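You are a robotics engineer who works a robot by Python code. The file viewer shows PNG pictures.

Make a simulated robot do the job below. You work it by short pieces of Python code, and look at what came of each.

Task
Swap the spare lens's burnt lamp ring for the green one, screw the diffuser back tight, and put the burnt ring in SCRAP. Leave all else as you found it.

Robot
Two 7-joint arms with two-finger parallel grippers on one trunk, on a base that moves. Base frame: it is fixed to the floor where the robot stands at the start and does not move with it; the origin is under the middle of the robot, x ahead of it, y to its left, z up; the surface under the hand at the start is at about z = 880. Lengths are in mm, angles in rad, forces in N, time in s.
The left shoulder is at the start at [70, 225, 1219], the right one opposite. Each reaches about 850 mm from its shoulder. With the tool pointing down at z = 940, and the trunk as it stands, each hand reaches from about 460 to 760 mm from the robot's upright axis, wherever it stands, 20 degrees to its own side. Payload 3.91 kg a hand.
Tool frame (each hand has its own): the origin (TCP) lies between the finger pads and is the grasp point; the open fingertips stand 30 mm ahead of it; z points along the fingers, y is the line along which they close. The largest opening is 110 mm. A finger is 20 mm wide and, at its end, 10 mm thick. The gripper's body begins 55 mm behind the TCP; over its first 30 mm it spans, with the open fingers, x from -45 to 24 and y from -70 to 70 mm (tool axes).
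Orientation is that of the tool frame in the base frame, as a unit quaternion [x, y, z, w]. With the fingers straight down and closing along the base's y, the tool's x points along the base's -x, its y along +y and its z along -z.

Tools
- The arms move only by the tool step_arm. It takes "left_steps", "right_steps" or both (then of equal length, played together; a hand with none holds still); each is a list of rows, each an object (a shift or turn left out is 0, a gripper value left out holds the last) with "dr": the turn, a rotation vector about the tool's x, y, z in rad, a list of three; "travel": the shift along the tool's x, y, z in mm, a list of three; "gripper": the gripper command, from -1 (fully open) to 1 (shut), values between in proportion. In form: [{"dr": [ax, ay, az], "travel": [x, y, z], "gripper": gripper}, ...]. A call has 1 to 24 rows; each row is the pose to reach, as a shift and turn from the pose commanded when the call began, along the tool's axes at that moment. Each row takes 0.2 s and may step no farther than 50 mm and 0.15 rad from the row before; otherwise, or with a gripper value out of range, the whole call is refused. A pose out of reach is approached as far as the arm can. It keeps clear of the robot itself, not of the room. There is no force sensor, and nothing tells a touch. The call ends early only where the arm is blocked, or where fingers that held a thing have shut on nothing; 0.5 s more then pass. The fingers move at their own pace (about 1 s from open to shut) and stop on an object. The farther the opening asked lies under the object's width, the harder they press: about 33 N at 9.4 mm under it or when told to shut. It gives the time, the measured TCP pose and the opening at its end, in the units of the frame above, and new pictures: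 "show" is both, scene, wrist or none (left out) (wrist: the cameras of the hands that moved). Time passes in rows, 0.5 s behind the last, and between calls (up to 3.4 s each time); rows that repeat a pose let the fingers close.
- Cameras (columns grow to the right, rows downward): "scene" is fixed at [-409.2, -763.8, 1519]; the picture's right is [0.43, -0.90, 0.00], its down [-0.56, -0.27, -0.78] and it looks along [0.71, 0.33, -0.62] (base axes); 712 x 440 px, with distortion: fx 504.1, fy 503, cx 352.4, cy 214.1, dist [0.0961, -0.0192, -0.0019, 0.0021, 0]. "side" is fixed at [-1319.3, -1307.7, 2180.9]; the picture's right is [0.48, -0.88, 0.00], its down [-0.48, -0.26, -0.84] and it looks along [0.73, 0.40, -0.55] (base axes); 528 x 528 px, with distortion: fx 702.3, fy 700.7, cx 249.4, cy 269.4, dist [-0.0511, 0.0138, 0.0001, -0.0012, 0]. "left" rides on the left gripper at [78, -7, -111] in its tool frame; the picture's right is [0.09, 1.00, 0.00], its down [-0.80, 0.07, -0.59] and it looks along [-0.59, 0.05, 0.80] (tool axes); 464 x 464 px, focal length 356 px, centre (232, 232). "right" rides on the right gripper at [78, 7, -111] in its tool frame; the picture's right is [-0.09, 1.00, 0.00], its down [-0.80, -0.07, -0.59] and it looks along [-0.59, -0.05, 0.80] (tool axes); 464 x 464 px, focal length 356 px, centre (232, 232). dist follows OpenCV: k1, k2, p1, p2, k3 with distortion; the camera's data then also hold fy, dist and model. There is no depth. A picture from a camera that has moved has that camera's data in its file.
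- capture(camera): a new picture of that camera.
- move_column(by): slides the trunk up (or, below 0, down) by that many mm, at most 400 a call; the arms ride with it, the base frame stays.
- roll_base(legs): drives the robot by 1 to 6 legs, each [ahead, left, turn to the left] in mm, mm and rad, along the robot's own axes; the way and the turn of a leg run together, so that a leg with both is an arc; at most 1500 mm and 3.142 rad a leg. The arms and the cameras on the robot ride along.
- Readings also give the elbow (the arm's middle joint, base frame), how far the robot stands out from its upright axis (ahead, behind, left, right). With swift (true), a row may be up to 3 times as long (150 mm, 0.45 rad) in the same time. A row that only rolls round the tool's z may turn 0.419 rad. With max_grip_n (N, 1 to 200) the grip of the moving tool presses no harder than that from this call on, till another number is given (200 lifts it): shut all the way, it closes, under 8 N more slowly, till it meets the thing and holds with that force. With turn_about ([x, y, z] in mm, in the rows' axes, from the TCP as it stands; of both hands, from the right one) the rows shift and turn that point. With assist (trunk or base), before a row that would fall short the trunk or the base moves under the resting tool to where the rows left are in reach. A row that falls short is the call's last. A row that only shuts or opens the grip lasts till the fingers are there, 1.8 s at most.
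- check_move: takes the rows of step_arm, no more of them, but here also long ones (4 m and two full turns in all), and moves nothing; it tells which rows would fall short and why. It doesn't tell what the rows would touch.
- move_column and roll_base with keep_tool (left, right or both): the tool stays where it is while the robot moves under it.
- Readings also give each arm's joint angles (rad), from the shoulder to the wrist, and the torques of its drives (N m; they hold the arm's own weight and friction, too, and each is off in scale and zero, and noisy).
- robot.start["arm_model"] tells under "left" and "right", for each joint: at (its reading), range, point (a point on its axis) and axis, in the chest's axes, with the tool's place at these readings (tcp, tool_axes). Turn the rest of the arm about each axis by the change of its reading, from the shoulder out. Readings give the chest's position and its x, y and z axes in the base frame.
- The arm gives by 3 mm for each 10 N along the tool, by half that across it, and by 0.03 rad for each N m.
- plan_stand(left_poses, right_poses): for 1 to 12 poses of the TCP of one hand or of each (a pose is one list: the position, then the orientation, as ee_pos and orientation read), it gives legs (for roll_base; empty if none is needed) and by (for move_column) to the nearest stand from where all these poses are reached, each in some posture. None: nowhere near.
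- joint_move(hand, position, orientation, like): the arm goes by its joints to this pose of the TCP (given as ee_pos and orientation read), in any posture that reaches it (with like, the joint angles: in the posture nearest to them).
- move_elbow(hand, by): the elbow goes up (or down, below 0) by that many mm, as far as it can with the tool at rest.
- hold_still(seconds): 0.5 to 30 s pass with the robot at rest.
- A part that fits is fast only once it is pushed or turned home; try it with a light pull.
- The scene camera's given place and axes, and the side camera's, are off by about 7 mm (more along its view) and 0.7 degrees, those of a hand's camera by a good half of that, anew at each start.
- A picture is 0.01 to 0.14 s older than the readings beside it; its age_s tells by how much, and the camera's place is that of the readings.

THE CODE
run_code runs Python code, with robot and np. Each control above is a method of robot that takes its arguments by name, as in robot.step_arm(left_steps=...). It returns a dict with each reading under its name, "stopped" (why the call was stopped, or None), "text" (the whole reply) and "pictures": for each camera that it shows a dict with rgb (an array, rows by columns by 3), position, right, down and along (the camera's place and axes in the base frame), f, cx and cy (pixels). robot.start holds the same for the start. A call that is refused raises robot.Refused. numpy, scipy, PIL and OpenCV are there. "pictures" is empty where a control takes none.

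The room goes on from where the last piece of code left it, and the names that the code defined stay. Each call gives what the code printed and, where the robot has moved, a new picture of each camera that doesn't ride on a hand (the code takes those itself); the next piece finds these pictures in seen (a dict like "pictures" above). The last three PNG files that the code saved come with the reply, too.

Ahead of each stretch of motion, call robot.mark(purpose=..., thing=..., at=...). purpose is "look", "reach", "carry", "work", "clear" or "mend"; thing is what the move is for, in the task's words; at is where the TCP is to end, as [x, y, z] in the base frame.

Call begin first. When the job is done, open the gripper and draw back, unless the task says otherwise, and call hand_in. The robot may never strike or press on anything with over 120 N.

Request:
begin()

```text
The code runs in /workdir/runs/start0.
clock: 0.0
left_ee_pos: [373.1, -50.4, 1215.6]
left_orientation: [-0.001, 1.0, 0.001, 0.0]
left_opening: 109.9
left_joint angles: [2.85, 0.024, -2.133, 1.747, -0.705, 1.166, -2.817]
left_joint torques: [10.27, 4.09, 3.4, -6.5, 0.02, 0.25, -0.05]
left_elbow: [164.7, 214.9, 1501.5]
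right_ee_pos: [266.0, -413.3, 1156.4]
right_orientation: [-0.001, 1.0, 0.001, -0.001]
right_opening: 110.0
right_joint angles: [0.586, 2.375, -0.239, 2.264, -1.463, 0.799, 1.965]
right_joint torques: [1.18, 7.0, 4.6, -6.6, 0.06, 0.14, 0.04]
right_elbow: [-31.1, -436.2, 1407.4]
trunk travel left (down, up): [-714.0, 226.0]
robot x, y, heading: [0.3, 1.5, 0.002]
stands out: [420.0, 265.0, 289.0, 516.0]
chest position: [3.0, -2.4, 1218.9]
chest axes: [[1.0, 0.0, -0.0021], [0.0, 1.0, 0.0019], [0.0021, -0.0019, 1.0]]
at 0 s; pictures: scene, side
```

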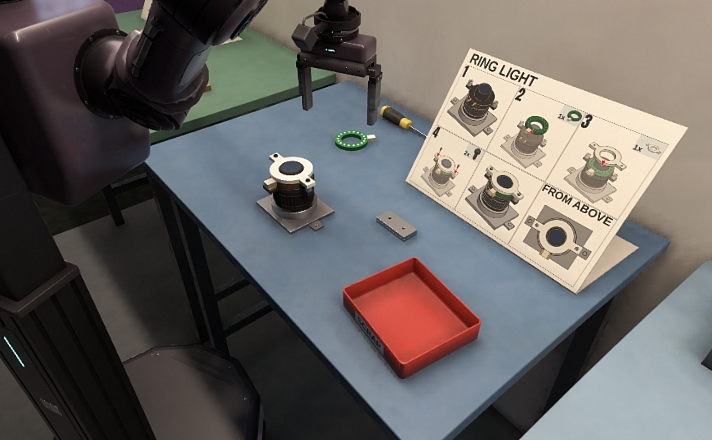

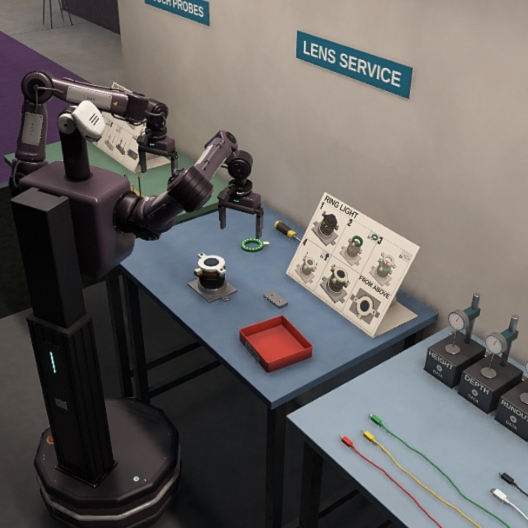

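```python
from PIL import Image
import cv2
print(robot.start.keys())
print(robot.start['arm_model'])
P={}
for c in ['scene','side','left','right']:
    r=robot.capture(camera=c)
    p=r['pictures'][c]; P[c]=p
    print(c,{k:v for k,v in p.items() if k!='rgb'})
def crop(p,box,s,name):
    im=Image.fromarray(p['rgb'] if isinstance(p,dict) else p).crop(box)
    im=im.resize((int(im.width*s),int(im.height*s)),Image.BICUBIC); im.save(name)
crop(P['scene'],(400,35,700,305),4,'card.png')
crop(P['scene'],(240,90,440,260),6,'lens.png')
im=np.concatenate([P['left']['rgb'],P['right']['rgb']],1)
crop(im,(0,0,928,464),2,'hands.png')
```

```text
dict_keys(['stopped', 'text', 'clock', 'left_ee_pos', 'left_orientation', 'left_opening', 'left_joint angles', 'left_joint torques', 'left_elbow', 'right_ee_pos', 'right_orientation', 'right_opening', 'right_joint angles', 'right_joint torques', 'right_elbow', 'trunk travel left (down, up)', 'robot x, y, heading', 'stands out', 'chest position', 'chest axes', 'pictures', 'arm_model'])
{'left': {'at': [2.85012, 0.02374, -2.13227, 1.7469, -0.70476, 1.16518, -2.81714], 'range': [[-1.15192, 2.96706], [-0.40143, 2.56563], [-2.56563, 2.56563], [0.03491, 2.51327], [-1.46608, 1.46608], [-2.00713, 2.00713], [-3.00197, 3.00197]], 'point': [[67.4, 157.3, 0.0], [67.4, 227.3, -0.1], [93.1, 229.6, 86.1], [163.3, 218.1, 284.7], [301.3, -23.2, 218.5], [366.7, -45.2, 189.2], [366.9, -45.4, 134.2]], 'axis': [[0.0, -1.0, 0.0019], [-0.9584, 0.0006, 0.2854], [-0.2853, -0.0256, -0.9581], [0.8077, 0.5318, -0.2547], [-0.3712, 0.123, -0.9204], [0.3186, 0.9479, -0.0018], [-0.003, 0.0029, 1.0]], 'slides': [False, False, False, False, False, False, False], 'tcp': [367.3, -45.8, -0.8], 'tool_axes': [[-1.0, -0.0002, -0.003], [-0.0002, 1.0, -0.0029], [0.003, -0.0029, -1.0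]]}, 'right': {'at': [0.58626, 2.37627, -0.23981, 2.26369, -1.46171, 0.79919, 1.96472], 'range': [[-1.15192, 2.96706], [-0.40143, 2.56563], [-2.56563, 2.56563], [0.03491, 2.51327], [-1.46608, 1.46608], [-2.00713, 2.00713], [-3.00197, 3.00197]], 'point': [[67.4, -152.7, 0.6], [67.4, -222.7, 0.8], [31.4, -284.9, 54.9], [-34.7, -433.6, 189.2], [240.8, -357.9, 182.4], [261.6, -407.6, 130.3], [261.7, -407.8, 75.3]], 'axis': [[0.0, -1.0, 0.0019], [-0.8319, -0.0011, -0.555], [-0.4002, -0.6917, 0.6012], [-0.1759, 0.7018, 0.6903], [0.2666, -0.6411, 0.7197], [0.9228, 0.3852, 0.0012], [0.0027, -0.0034, -1.0]], 'slides': [False, False, False, False, False, False, False], 'tcp': [262.1, -408.3, -59.7], 'tool_axes': [[-1.0, -0.0015, -0.0027], [-0.0015, 1.0, -0.0034], [0.0027, -0.0034, -1.0]]}}
scene {'position': array([-409.2, -763.8, 1519. ]), 'right': array([ 0.4285, -0.9035,  0.    ]), 'down': array([-0.5644, -0.2677, -0.7809]), 'along': array([ 0.7055,  0.3346, -0.6247]), 'f': 504.1, 'cx': 352.4, 'cy': 214.1, 'fy': 503.0, 'dist': array([ 0.0961, -0.0192, -0.0019,  0.0021,  0.    ]), 'model': 'radial', 'age_s': 0.046}
side {'position': array([-1319.3, -1307.7,  2180.9]), 'right': array([ 0.4802, -0.8772,  0.    ]), 'down': array([-0.4809, -0.2632, -0.8363]), 'along': array([ 0.7336,  0.4016, -0.5482]), 'f': 702.3, 'cx': 249.4, 'cy': 269.4, 'fy': 700.7, 'dist': array([-0.0511,  0.0138,  0.0001, -0.0012,  0.    ]), 'model': 'radial', 'age_s': 0.05}
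left {'position': array([ 295.4,  -58. , 1328.1]), 'right': array([-0.0871,  0.9962,  0.0015]), 'down': array([0.8018, 0.0692, 0.5935]), 'along': array([ 0.5912,  0.0529, -0.8048]), 'f': 356.0, 'cx': 232.0, 'cy': 232.0, 'age_s': 0.023}
right {'position': array([ 189.6, -405.2, 1267.7]), 'right': array([0.0875, 0.9962, 0.0024]), 'down': array([ 0.8017, -0.0718,  0.5933]), 'along': array([ 0.5912, -0.05  , -0.8049]), 'f': 356.0, 'cx': 232.0, 'cy': 232.0, 'age_s': 0.021}
at 0 s; pictures: card.png, lens.png, hands.png
```

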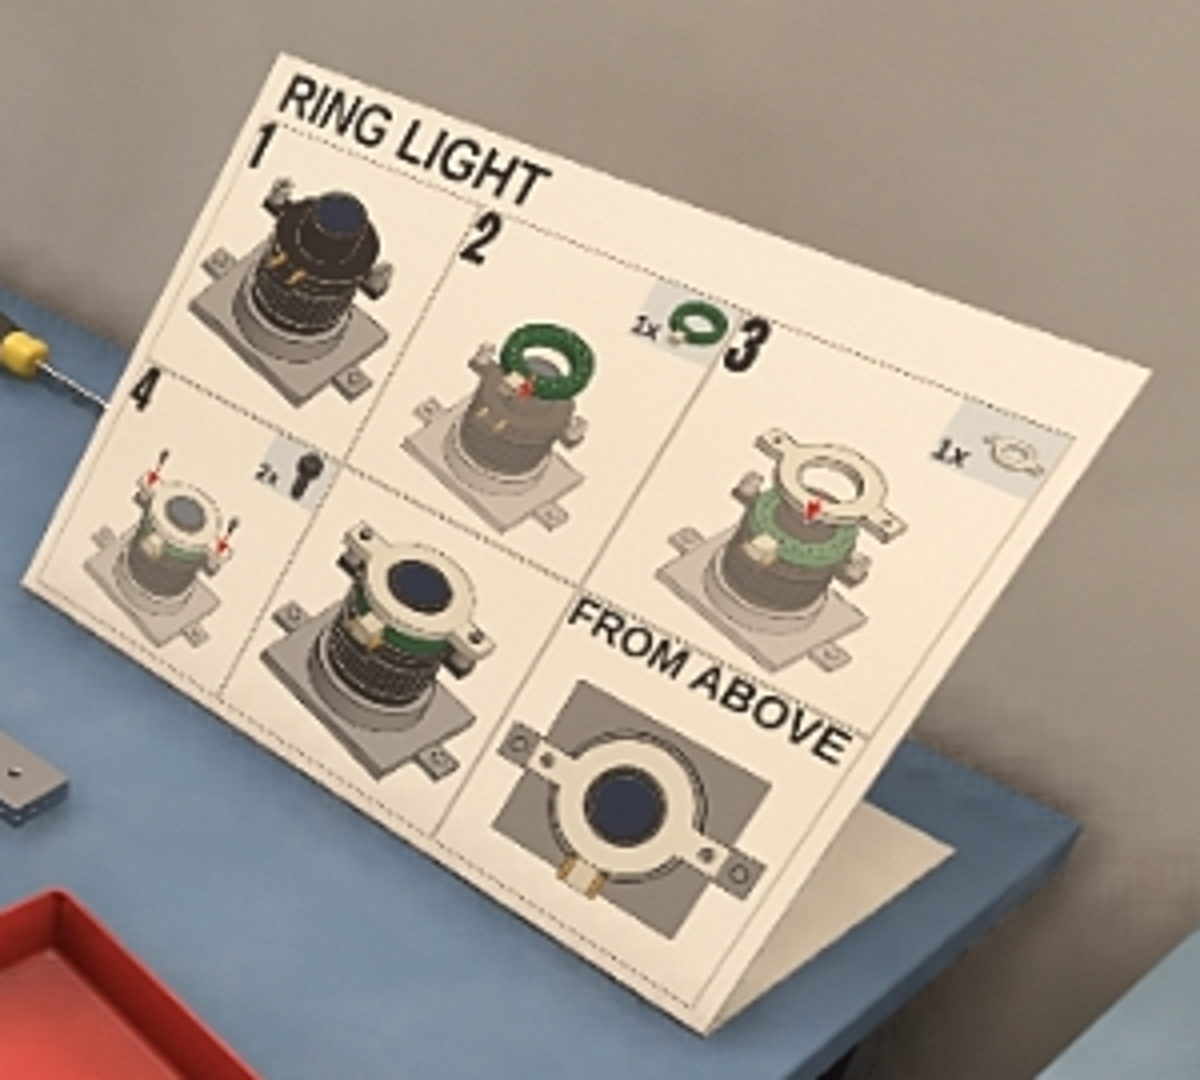

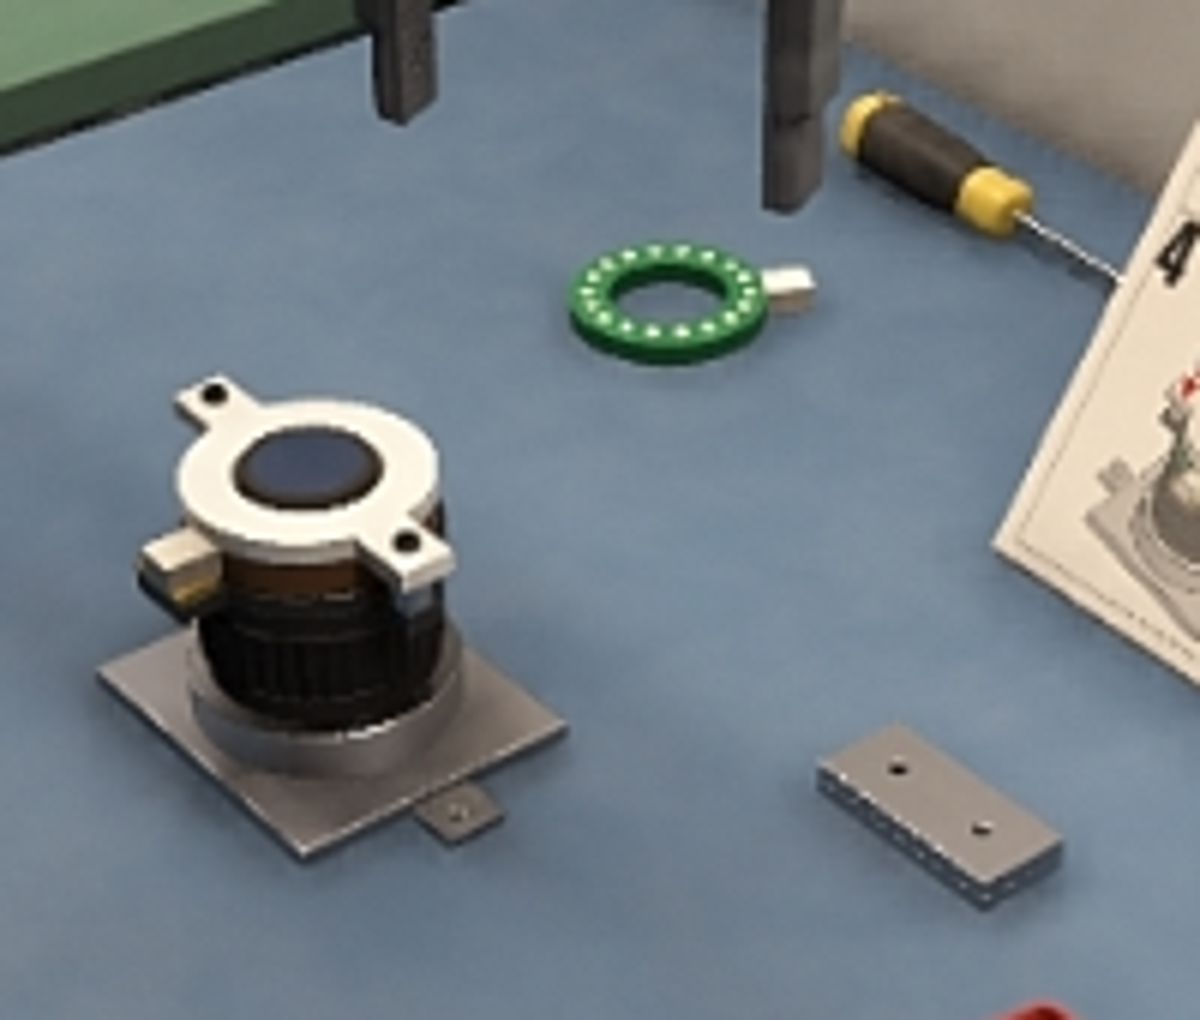

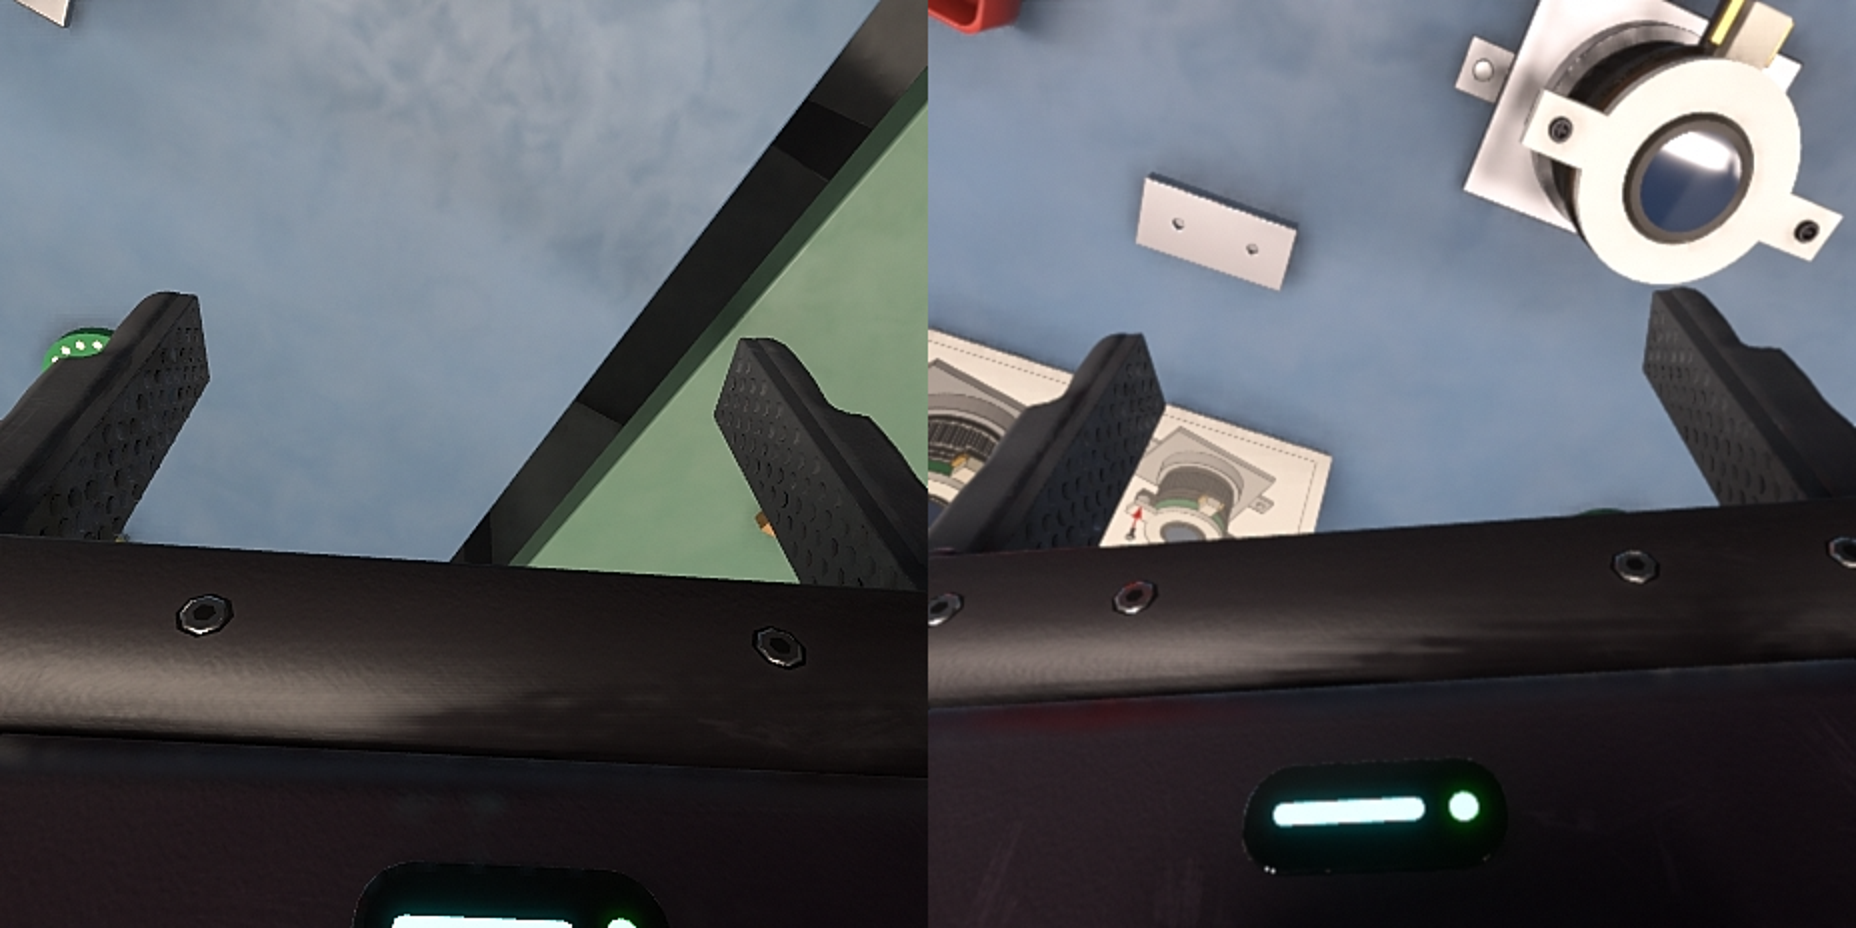

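```python
from scipy.spatial.transform import Rotation as Rot
np.set_printoptions(precision=3,suppress=True)
def Kof(p): return np.array([[p['f'],0,p['cx']],[0,p.get('fy',p['f']),p['cy']],[0,0,1.]])
def Rof(p): return np.array([p['right'],p['down'],p['along']],float)
def ray(p,uv):
    d=np.array(p.get('dist',np.zeros(5)),float)
    x=cv2.undistortPoints(np.array([[uv]],float),Kof(p),d)[0,0]
    v=Rof(p).T@np.array([x[0],x[1],1.]); return np.array(p['position'],float),v/np.linalg.norm(v)
def onz(p,uv,z):
    o,v=ray(p,uv); return o+v*(z-o[2])/v[2]
def proj(p,X):
    X=np.atleast_2d(np.array(X,float)); Xc=(X-np.array(p['position']))@Rof(p).T
    d=np.array(p.get('dist',np.zeros(5)),float)
    return cv2.projectPoints(Xc,np.zeros(3),np.zeros(3),Kof(p),d)[0][:,0]
def tri(*obs):
    A=np.zeros((3,3));b=np.zeros(3)
    for p,uv in obs:
        o,v=ray(p,uv);M=np.eye(3)-np.outer(v,v);A+=M;b+=M@o
    X=np.linalg.solve(A,b)
    return X,[float(np.linalg.norm(np.cross(X-ray(p,uv)[0],ray(p,uv)[1]))) for p,uv in obs]
from PIL import ImageDraw
def zoom(p,box,s,name,grid=10,pts=None):
    im=Image.fromarray(p['rgb'] if isinstance(p,dict) else p).crop(box)
    im=im.resize((int(im.width*s),int(im.height*s)),Image.BICUBIC)
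    d=ImageDraw.Draw(im)
    if grid:
        for u in range((box[0]//grid+1)*grid,box[2],grid):
            x=(u-box[0]+.5)*s; d.line([x,0,x,8],fill=(255,255,0)); d.text((x+2,8),str(u),fill=(255,255,0))
        for v in range((box[1]//grid+1)*grid,box[3],grid):
            y=(v-box[1]+.5)*s; d.line([0,y,8,y],fill=(255,255,0)); d.text((10,y-5),str(v),fill=(255,255,0))
    if pts is not None:
        for u,v in pts:
            x=(u-box[0]+.5)*s;y=(v-box[1]+.5)*s; d.ellipse([x-1.5,y-1.5,x+1.5,y+1.5],fill=(255,0,0))
    im.save(name)
zoom(P['right'],(250,0,464,160),6,'a.png')
zoom(P['scene'],(325,95,445,165),10,'b.png')
zoom(P['side'],(180,200,340,320),8,'c.png')
```

```text
at 0 s; pictures: a.png, b.png, c.png
```

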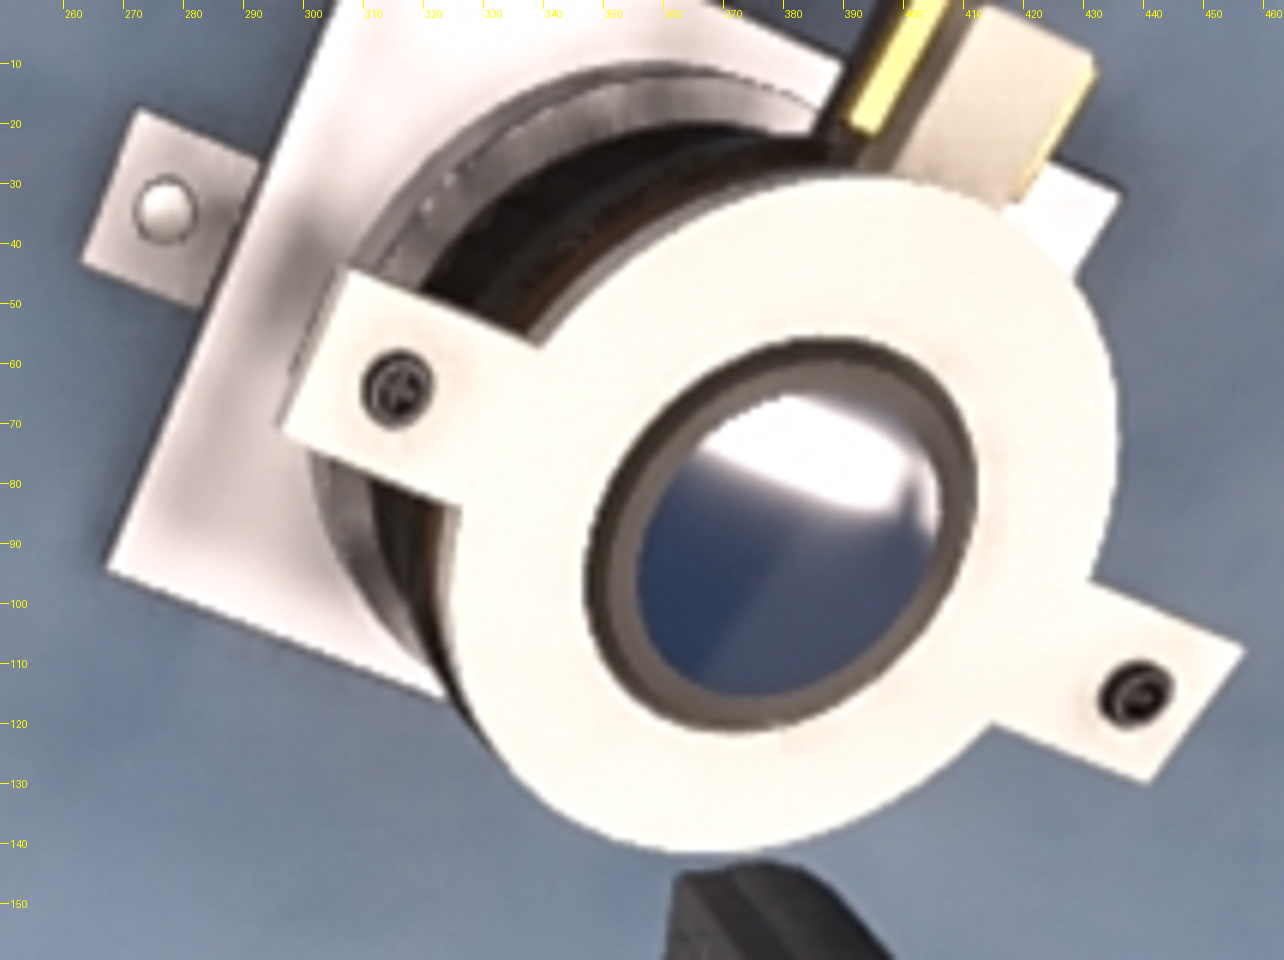

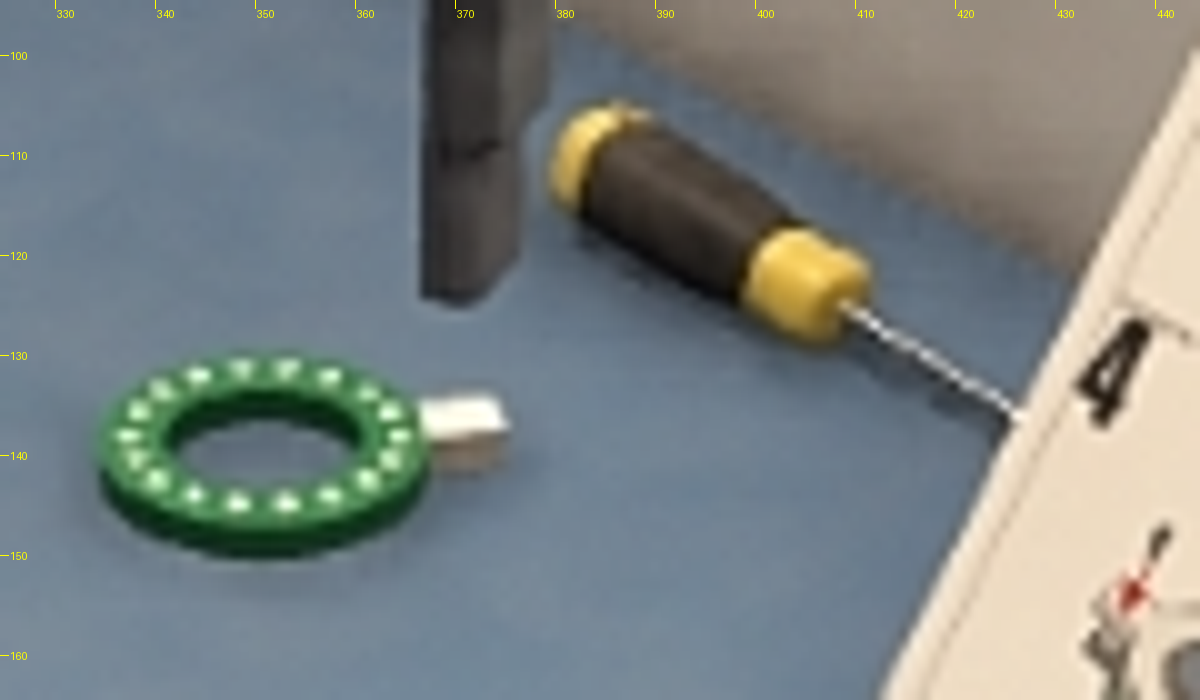

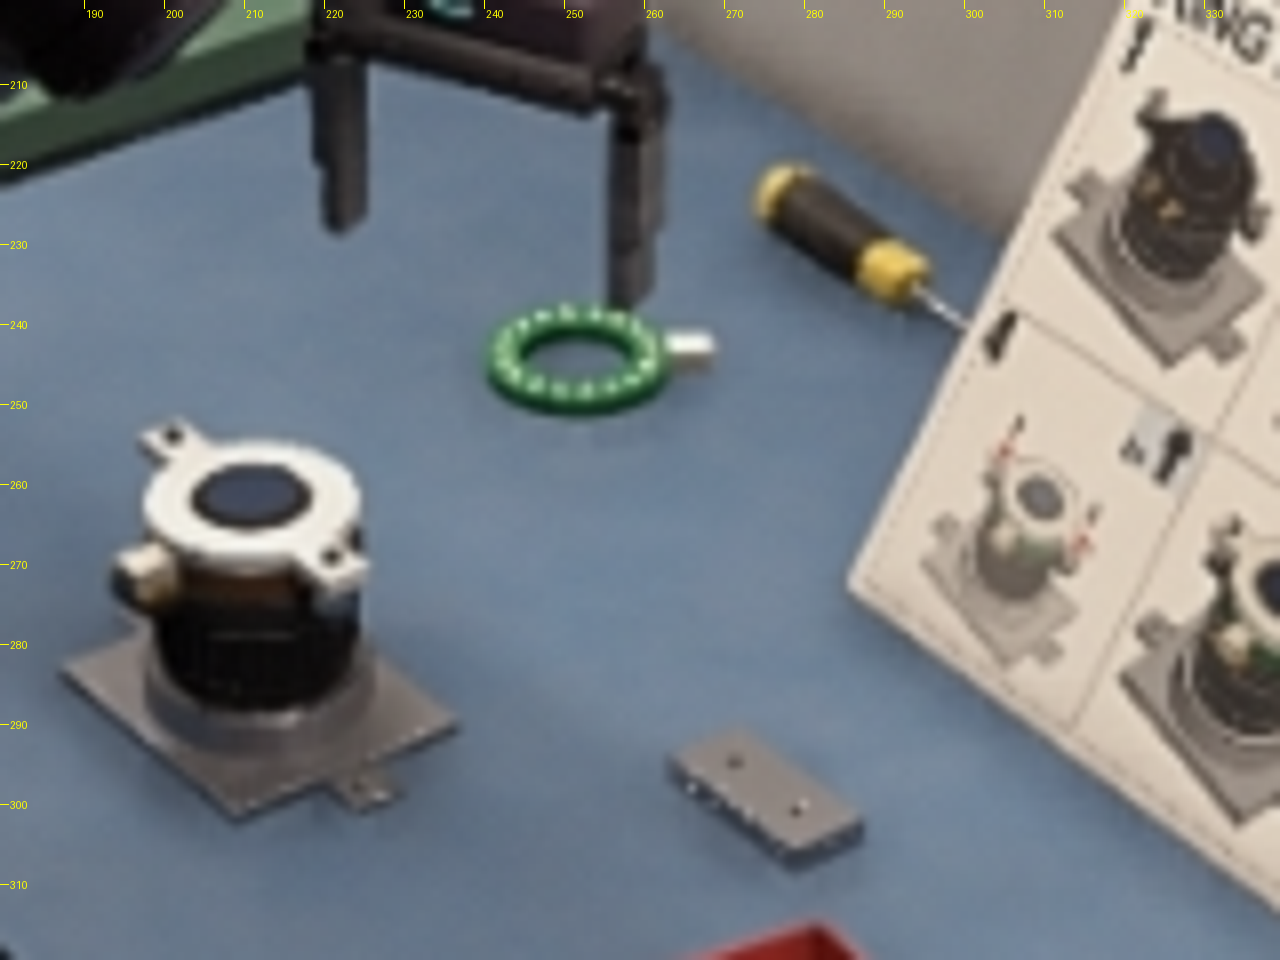

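```python
zoom(P['scene'],(250,140,340,240),12,'a.png')
zoom(P['right'],(90,70,200,160),10,'b.png')
zoom(P['scene'],(335,200,495,385),6,'c.png')
S,R_,D=P['scene'],P['right'],P['side']
def sc(x,y): return (240+x/6-.5,90+y/6-.5)
def ra(x,y): return (250+x/6-.5,y/6-.5)
def sd(x,y): return (180+x/8-.5,200+y/8-.5)
print('screw near',tri((S,sc(406,541)),(R_,ra(398,389)),(D,sd(331,556))))
print('screw far',tri((S,sc(213,393)),(R_,ra(1136,694)),(D,sd(174,435))))
print('bolt',tri((S,sc(459,812)),(R_,ra(166,209)),(D,sd(362,789))))
print('corner',tri((S,sc(568,724)),(R_,ra(107,568)),(D,sd(459,720))))
print('hole1',tri((S,sc(897,769)),(R_,((1252-928)/2-.5,249/2-.5)),(D,sd(735,762))))
print('hole2',tri((S,sc(982,829)),(R_,((1178-928)/2-.5,224/2-.5)),(D,sd(797,810))))
print('green',onz(S,(350.7,138),888),onz(S,(334.5,139),888),onz(S,(367,138),888),onz(S,(375,136),888))
print('sd',onz(S,(383,109),893),onz(S,(408.5,124.7),893),onz(S,(426.5,136),893))
for n,uv,z in [('card bl',(405.5,180.5),880),('card br',(577,294),880),('card back',(638,248),880),('tray',(343,291),915),('tray',(414,258),915),('tray',(481,322),915),('tray',(403,366),915),('tab',(670,241),880),('tab',(348,81),880),('tab',(146,160),880),('tab',(400,438),880)]:
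    print(n,onz(S,uv,z))
print('card top',tri((S,(470.5,48)),(D,(325,192))),tri((S,(688,127.5)),(D,(419,246))))
```

```text
screw near (array([ 253.375, -349.114,  978.343]), [6.333616764301002, 2.542300186685659, 3.9500424476536846])
screw far (array([ 300.147, -248.383,  979.01 ]), [7.151632643840402, 2.8959782304673944, 4.714656915473053])
bolt (array([ 244.714, -367.05 ,  879.08 ]), [7.198725842321322, 2.105160168123138, 5.257047579592297])
corner (array([ 299.27 , -379.372,  882.302]), [7.036393306323956, 3.2701656589142787, 3.8915443253870325])
hole1 (array([ 318.294, -493.886,  888.341]), [5.117405952436896, 2.179007841124253, 2.977653709002357])
hole2 (array([ 301.509, -530.136,  888.13 ]), [5.186804861128197, 2.0077944062114117, 3.216634535900392])
green [ 573.153 -293.193  888.   ] [ 551.751 -259.334  888.   ] [ 590.274 -329.485  888.   ] [ 607.581 -343.421  888.   ]
sd [ 739.353 -309.354  893.   ] [ 687.472 -401.128  893.   ] [ 652.642 -460.948  893.   ]
card bl [ 470.209 -476.476  880.   ]
card br [ 279.243 -850.294  880.   ]
card back [ 444.754 -933.53   880.   ]
tray [  87.139 -511.629  915.   ]
tray [ 208.596 -588.395  915.   ]
tray [ 120.71  -725.741  915.   ]
tray [  -1.933 -647.96   915.   ]
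tab [ 489.794 -983.155  880.   ]
tab [ 884.756 -135.262  880.   ]
tab [288.614  93.85  880.   ]
tab [ -80.082 -675.32   880.   ]
card top (array([ 574.224, -549.853, 1150.496]), [1.82922484015717, 1.8292248401572606]) (array([ 406.204, -913.992, 1143.033]), [1.4356810602177115, 1.4356810602176402])
at 0 s; pictures: a.png, b.png, c.png
```

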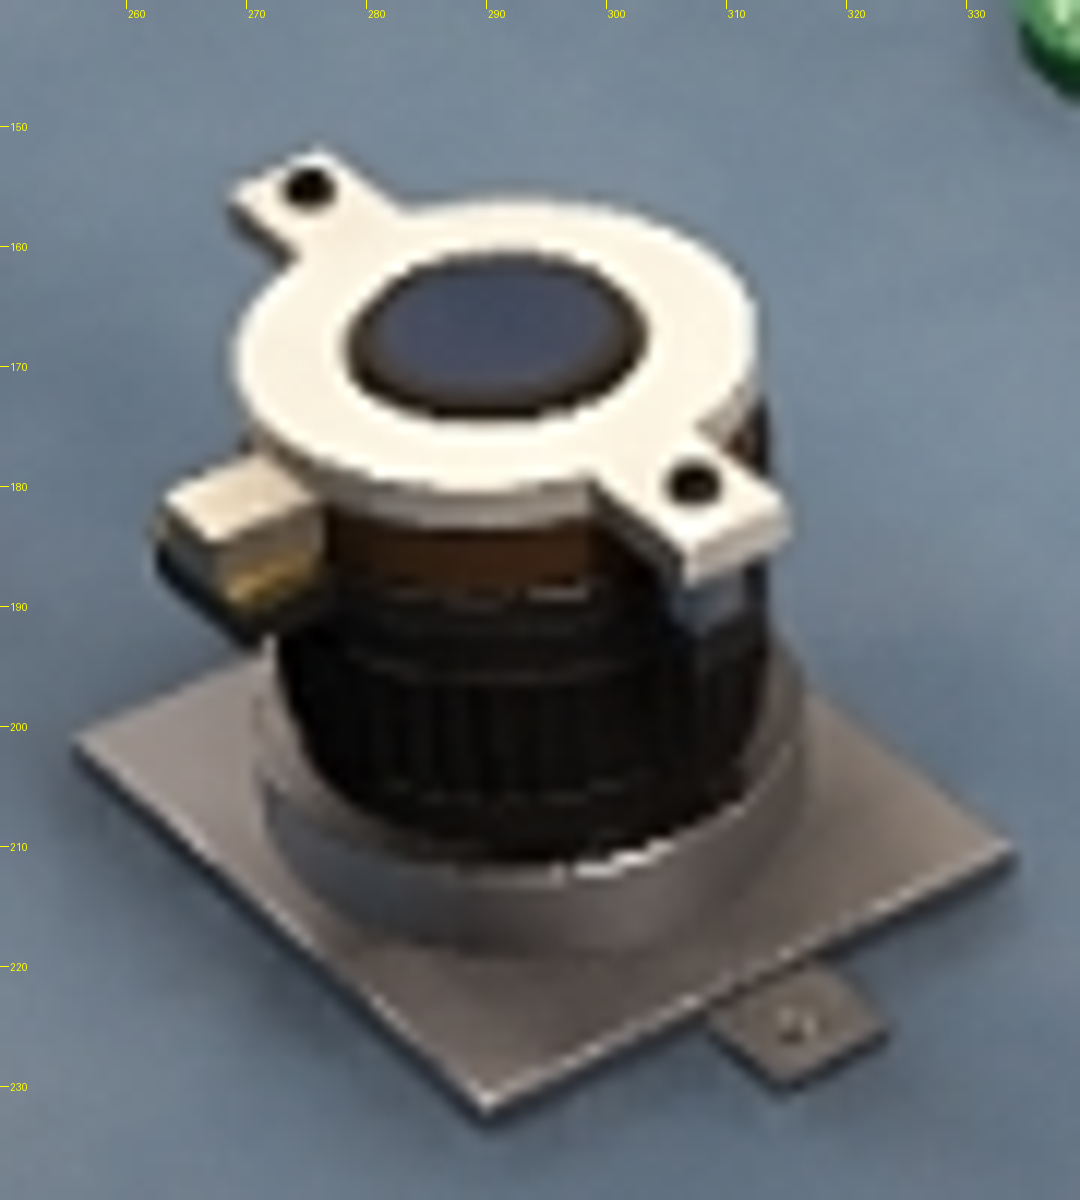

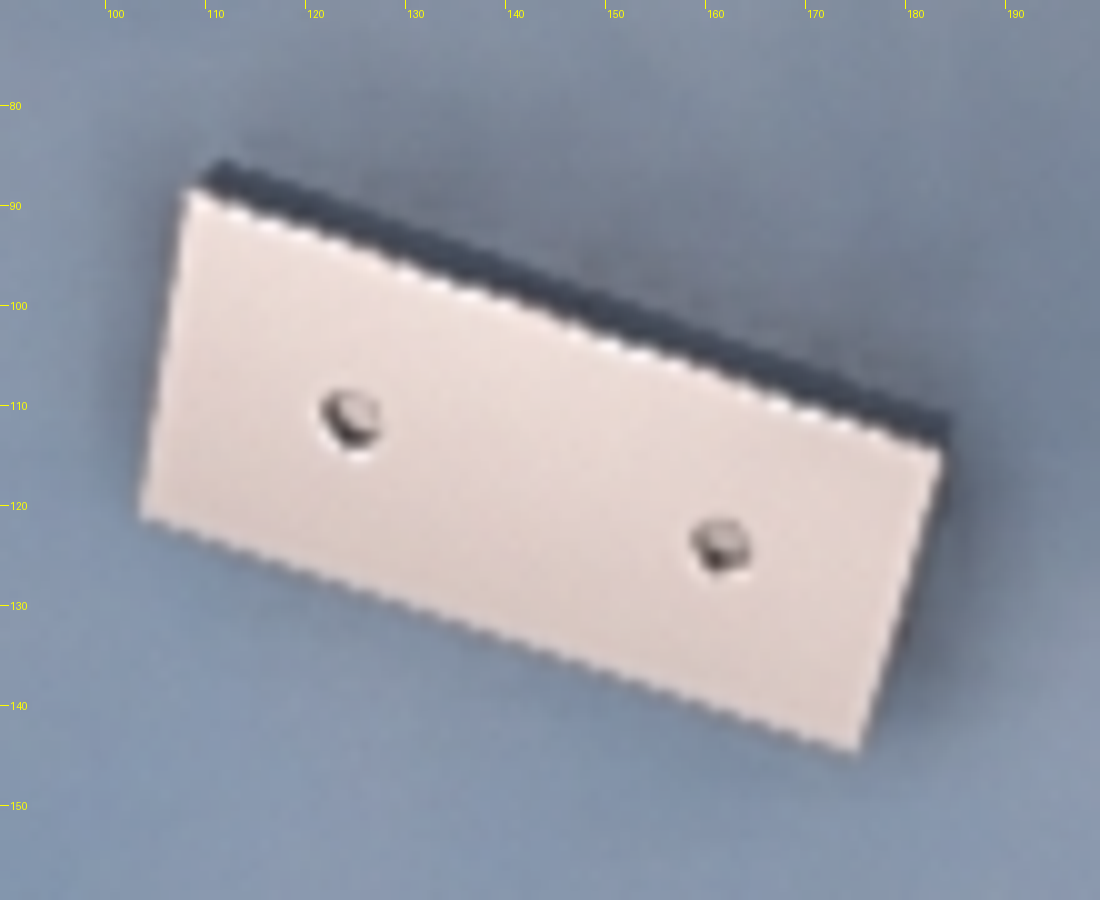

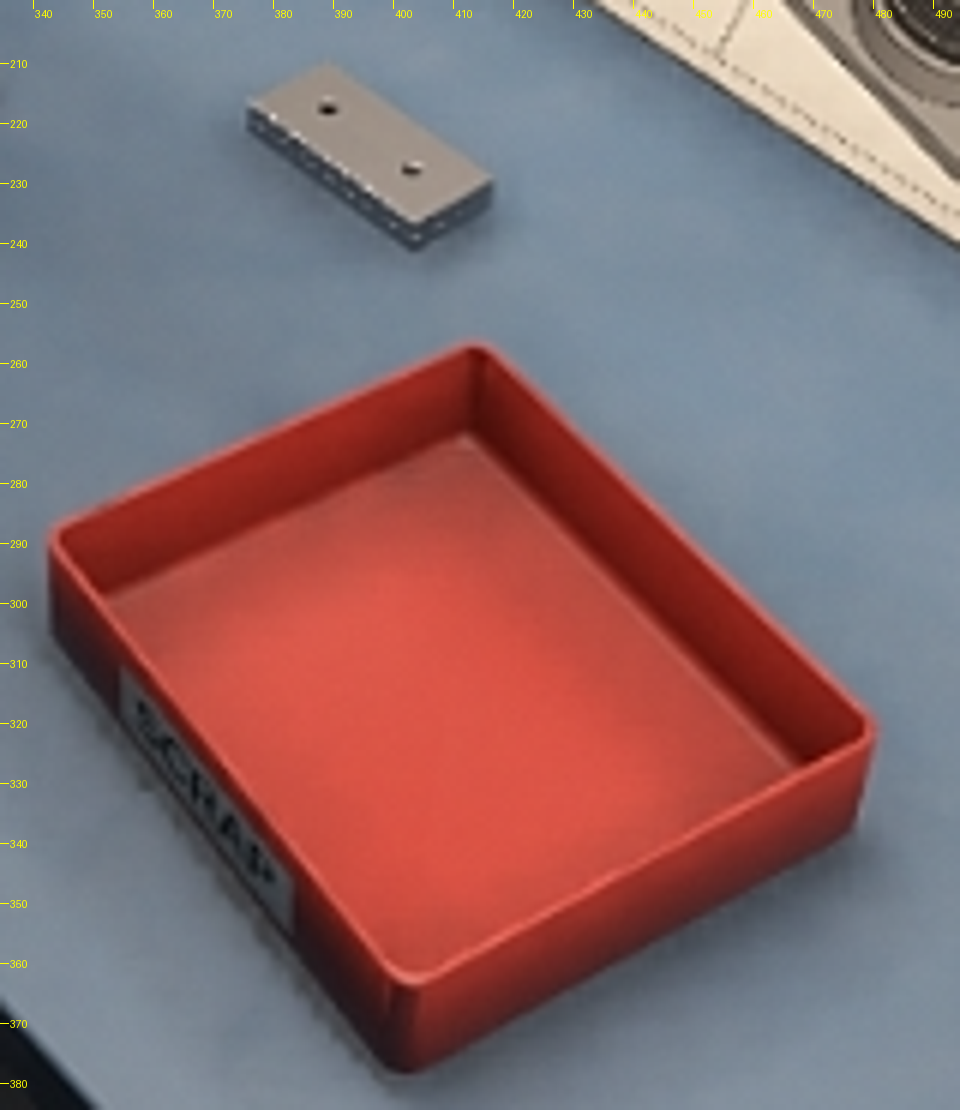

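```python
from scipy.optimize import least_squares
AM=robot.start['arm_model']
def rv(v): return cv2.Rodrigues(np.array(v,float))[0]
def fk(h,q,all=False):
    m=AM[h];R=np.eye(3);t=np.zeros(3);pts=[];axs=[]
    for i in range(7):
        a=np.array(m['axis'][i]);a=a/np.linalg.norm(a);p=np.array(m['point'][i])
        pts.append(R@p+t);axs.append(R@a)
        Ri=rv(a*(q[i]-m['at'][i]))
        t=t+R@(p-Ri@p);R=R@Ri
    X=R@np.array(m['tcp'])+t;Rt=R@np.array(m['tool_axes']).T
    return (X,Rt,np.array(pts),np.array(axs)) if all else (X,Rt)
def jac(h,q):
    X,Rt,pts,axs=fk(h,q,True)
    return np.vstack([np.cross(axs,X-pts).T,axs.T]),X,Rt
def ik(h,X,R,q0,it=80,center=0.15):
    lo,hi=np.array(AM[h]['range']).T;q=np.array(q0,float)
    for k in range(it):
        J,x,r=jac(h,q)
        e=np.r_[(X-x)/300,Rot.from_matrix(R@r.T).as_rotvec()];J[:3]/=300
        if np.linalg.norm(e)<1e-3 and k>25:break
        g=np.exp(-(q-lo)/.2)-np.exp(-(hi-q)/.2)
        Ji=J.T@np.linalg.inv(J@J.T+1e-3*np.eye(6))
        dq=Ji@e+(np.eye(7)-Ji@J)@g*center*(k<it-20)
        dq*=min(1,.4/max(1e-9,np.abs(dq).max()))
        q=np.clip(q+dq,lo,hi)
    x,r=fk(h,q)
    err=np.linalg.norm(X-x)+300*Rot.from_matrix(R@r.T).magnitude()
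    return q,err,np.minimum(q-lo,hi-q)
def Rz(a): return rv([0,0,a])
R0=np.diag([-1.,1,-1])
def down(yaw): return Rz(yaw)@R0
def tochest(X,R,stand):
    x,y,th,z=stand
    return Rz(-th)@(np.array(X,float)-[x,y,z])-[3,-2.4,0],Rz(-th)@R
TH=np.radians(-24.9)
V=Rz(TH)@[1,0,0];U=Rz(TH)@[0,1,0]
tasks=[('right','driver',[705,-362,910],TH+np.pi/2),('right','green',[570,-297,912],TH),('right','lens',[277,-299,995],TH+np.pi/2),('right','farscrew',[300,-248,1005],TH),('right','block',[310,-512,920],TH),('right','tray',[104,-618,930],TH),
('left','near',[253,-349,1130],TH),('left','far',[300,-248,1130],TH),('left','nearup',[253,-349,1170],TH),('left','block',[301,-530,1040],TH)]
import time
for stand in [(0,0,0,1219),(0,0,0,1350),(0,0,TH,1219),(0,0,TH,1350),(0,-60,TH,1300),(60,-60,TH,1300),(60,-30,0,1300)]:
    print(stand)
    for h,n,X,yaw in tasks:
        q,e,m=ik(h,*tochest(X,down(yaw),stand),AM[h]['at'])
        print('  ',h,n,round(e,1),q.round(2),m[:6].min().round(2))
```

```text
(0, 0, 0, 1219)
   right driver 309.4 [-1.15  2.57  0.12  0.73 -0.25  1.02  1.56] 0.0
   right green 19.1 [-1.15  2.57  0.66  1.36 -0.95  0.47  2.8 ] 0.0
   right lens 42.6 [ 0.04  2.07 -0.03  2.51 -1.15  0.28  1.48] 0.0
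   right farscrew 76.8 [-0.63  1.97  0.79  2.51 -1.36  0.28  3.  ] 0.0
   right block 0.0 [ 0.3   1.95 -0.75  1.94 -1.05  0.19  2.23] 0.41
   right tray 0.0 [ 0.87  2.35 -1.56  1.89 -0.94  0.3   1.65] 0.22
   left near 282.7 [ 2.8  -0.4  -1.96  1.11 -0.2   1.23 -2.48] 0.0
   left far 85.7 [ 2.74 -0.4  -1.98  1.37 -0.42  1.12 -2.75] 0.0
   left nearup 267.9 [ 2.84 -0.4  -1.98  1.05 -0.08  1.33 -2.39] 0.0
   left block 669.8 [ 2.4  -0.4  -2.33  0.69 -0.07  1.2  -2.36] 0.0
(0, 0, 0, 1350)
   right driver 398.5 [-1.15  2.57  0.16  0.81 -0.18  0.81  1.55] 0.0
   right green 222.4 [-1.15  2.57  0.43  1.28 -0.54  0.44  2.99] 0.0
   right lens 0.1 [ 0.38  1.44 -0.74  2.36 -1.4  -0.34  1.26] 0.07
   right farscrew 51.0 [-1.15  2.03  0.75  2.37 -1.12 -0.19  3.  ] 0.0
   right block 0.0 [ 0.38  1.62 -1.01  1.72 -0.94 -0.04  2.11] 0.53
   right tray 0.0 [ 0.92  2.05 -1.91  1.71 -0.61  0.17  1.7 ] 0.51
   left near 351.8 [ 2.46 -0.4  -1.93  1.2  -0.65  0.87 -2.8 ] 0.0
   left far 147.5 [ 2.31 -0.4  -1.94  1.39 -0.82  0.73 -3.  ] 0.0
   left nearup 329.5 [ 2.61 -0.4  -1.93  1.2  -0.49  0.99 -2.68] 0.0
   left block 736.6 [ 1.99 -0.4  -2.4   0.75 -0.55  0.89 -2.71] 0.0
(0, 0, np.float64(-0.43458698374658805), 1219)
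   right driver 661.7 [-1.15  2.57  0.49  0.8  -0.55  0.84  1.38] 0.0
   right green 431.1 [-1.15  2.57  0.94  1.14 -1.03  0.47  2.7 ] 0.0
   right lens 0.1 [-0.85  2.48  0.9   2.23 -1.09  0.33  1.46] 0.08
   right farscrew 37.4 [-1.15  2.55  1.32  2.14 -1.37  0.27  3.  ] 0.0
   right block 0.1 [-0.95  2.38  0.5   1.69 -0.91  0.37  2.39] 0.18
   right tray 0.0 [-0.06  1.95 -0.37  1.82 -1.06  0.26  1.83] 0.41
   left near 44.4 [ 2.6  -0.4  -2.09  1.3  -0.62  1.11 -2.62] 0.0
   left far 0.0 [ 2.63 -0.12 -2.08  1.7  -0.7   0.96 -2.72] 0.28
   left nearup 37.9 [ 2.69 -0.4  -2.12  1.27 -0.51  1.23 -2.55] 0.0
   left block 448.6 [ 1.9  -0.4  -2.57  0.3  -0.09  1.39 -2.31] 0.0
(0, 0, np.float64(-0.43458698374658805), 1350)
   right driver 737.7 [-1.15  2.57  0.52  0.81 -0.45  0.66  1.38] 0.0
   right green 534.2 [-1.15  2.57  0.77  1.18 -0.74  0.37  2.83] 0.0
   right lens 24.7 [-1.15  2.57  0.75  2.1  -0.89  0.02  1.41] 0.0
   right farscrew 108.4 [-1.15  2.57  0.95  2.07 -1.01  0.02  3.  ] 0.0
   right block 78.6 [-1.15  2.57  0.29  1.53 -0.47  0.32  2.56] 0.0
   right tray 0.0 [ 0.28  1.48 -0.72  1.58 -1.13 -0.09  1.6 ] 0.33
   left near 70.7 [ 2.16 -0.4  -2.02  1.28 -0.97  0.7  -2.84] 0.0
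   left far 0.0 [ 2.32 -0.19 -2.13  1.75 -0.74  0.61 -2.72] 0.21
   left nearup 63.0 [ 2.32 -0.4  -2.03  1.31 -0.87  0.83 -2.77] 0.0
   left block 467.5 [ 1.57 -0.4  -2.57  0.29 -0.22  1.16 -2.44] 0.0
(0, -60, np.float64(-0.43458698374658805), 1300)
   right driver 712.1 [-1.15  2.57  0.65  0.89 -0.63  0.63  1.36] 0.0
   right green 519.9 [-1.15  2.57  0.91  1.25 -0.88  0.34  2.89] 0.0
   right lens 53.1 [-1.15  2.57  1.01  2.19 -1.08  0.07  1.61] 0.0
   right farscrew 152.3 [-1.15  2.57  1.2   2.13 -1.22  0.08  3.  ] 0.0
   right block 0.1 [-1.15  2.49  0.51  1.74 -0.74  0.21  2.57] 0.0
   right tray 0.0 [ 0.2   1.68 -0.66  1.91 -1.11 -0.05  1.86] 0.36
   left near 0.1 [ 2.42 -0.3  -2.    1.62 -0.78  0.77 -2.65] 0.1
   left far 0.0 [ 2.49  0.01 -2.08  1.98 -0.75  0.66 -2.7 ] 0.41
   left nearup 0.1 [ 2.52 -0.28 -1.99  1.61 -0.75  0.88 -2.64] 0.12
   left block 355.9 [ 1.98 -0.4  -2.55  0.76 -0.54  1.03 -2.67] 0.0
(60, -60, np.float64(-0.43458698374658805), 1300)
   right driver 611.7 [-1.15  2.57  0.74  0.99 -0.74  0.54  1.26] 0.0
   right green 431.8 [-1.15  2.57  0.92  1.41 -0.9   0.27  2.92] 0.0
   right lens 1.7 [-1.14  2.57  0.95  2.39 -1.05 -0.01  1.7 ] 0.0
   right farscrew 167.4 [-1.15  2.57  1.2   2.32 -1.23  0.03  3.  ] 0.0
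   right block 0.1 [-1.05  2.35  0.4   1.92 -0.73  0.1   2.53] 0.1
   right tray 0.0 [ 0.45  1.86 -1.07  2.   -0.92  0.    1.8 ] 0.51
   left near 0.1 [ 2.43 -0.36 -1.88  1.65 -0.82  0.74 -2.54] 0.04
   left far 0.0 [ 2.46 -0.03 -1.92  2.04 -0.8   0.63 -2.55] 0.38
   left nearup 0.1 [ 2.53 -0.32 -1.86  1.64 -0.8   0.85 -2.53] 0.08
   left block 370.9 [ 2.05 -0.4  -2.37  0.85 -0.69  0.94 -2.69] 0.0
(60, -30, 0, 1300)
   right driver 270.4 [-1.15  2.57  0.36  0.98 -0.51  0.71  1.37] 0.0
   right green 61.2 [-1.15  2.57  0.53  1.58 -0.71  0.29  3.  ] 0.0
   right lens 105.5 [ 0.22  1.59 -0.49  2.51 -1.43 -0.23  1.52] 0.0
   right farscrew 150.8 [-1.15  1.99  0.98  2.51 -1.33 -0.12  3.  ] 0.0
   right block 0.0 [ 0.56  1.89 -1.24  2.06 -0.87 -0.04  2.21] 0.46
   right tray 0.0 [ 0.95  2.34 -1.92  1.92 -0.69  0.15  1.57] 0.22
   left near 262.0 [ 2.74 -0.4  -1.77  1.37 -0.47  0.95 -2.56] 0.0
   left far 55.6 [ 2.56 -0.4  -1.81  1.63 -0.69  0.79 -2.77] 0.0
   left nearup 232.3 [ 2.83 -0.4  -1.77  1.34 -0.38  1.06 -2.5 ] 0.0
   left block 642.4 [ 2.4  -0.4  -2.11  0.92 -0.43  0.95 -2.59] 0.0
at 0 s; pictures: none, as the robot has not moved
```

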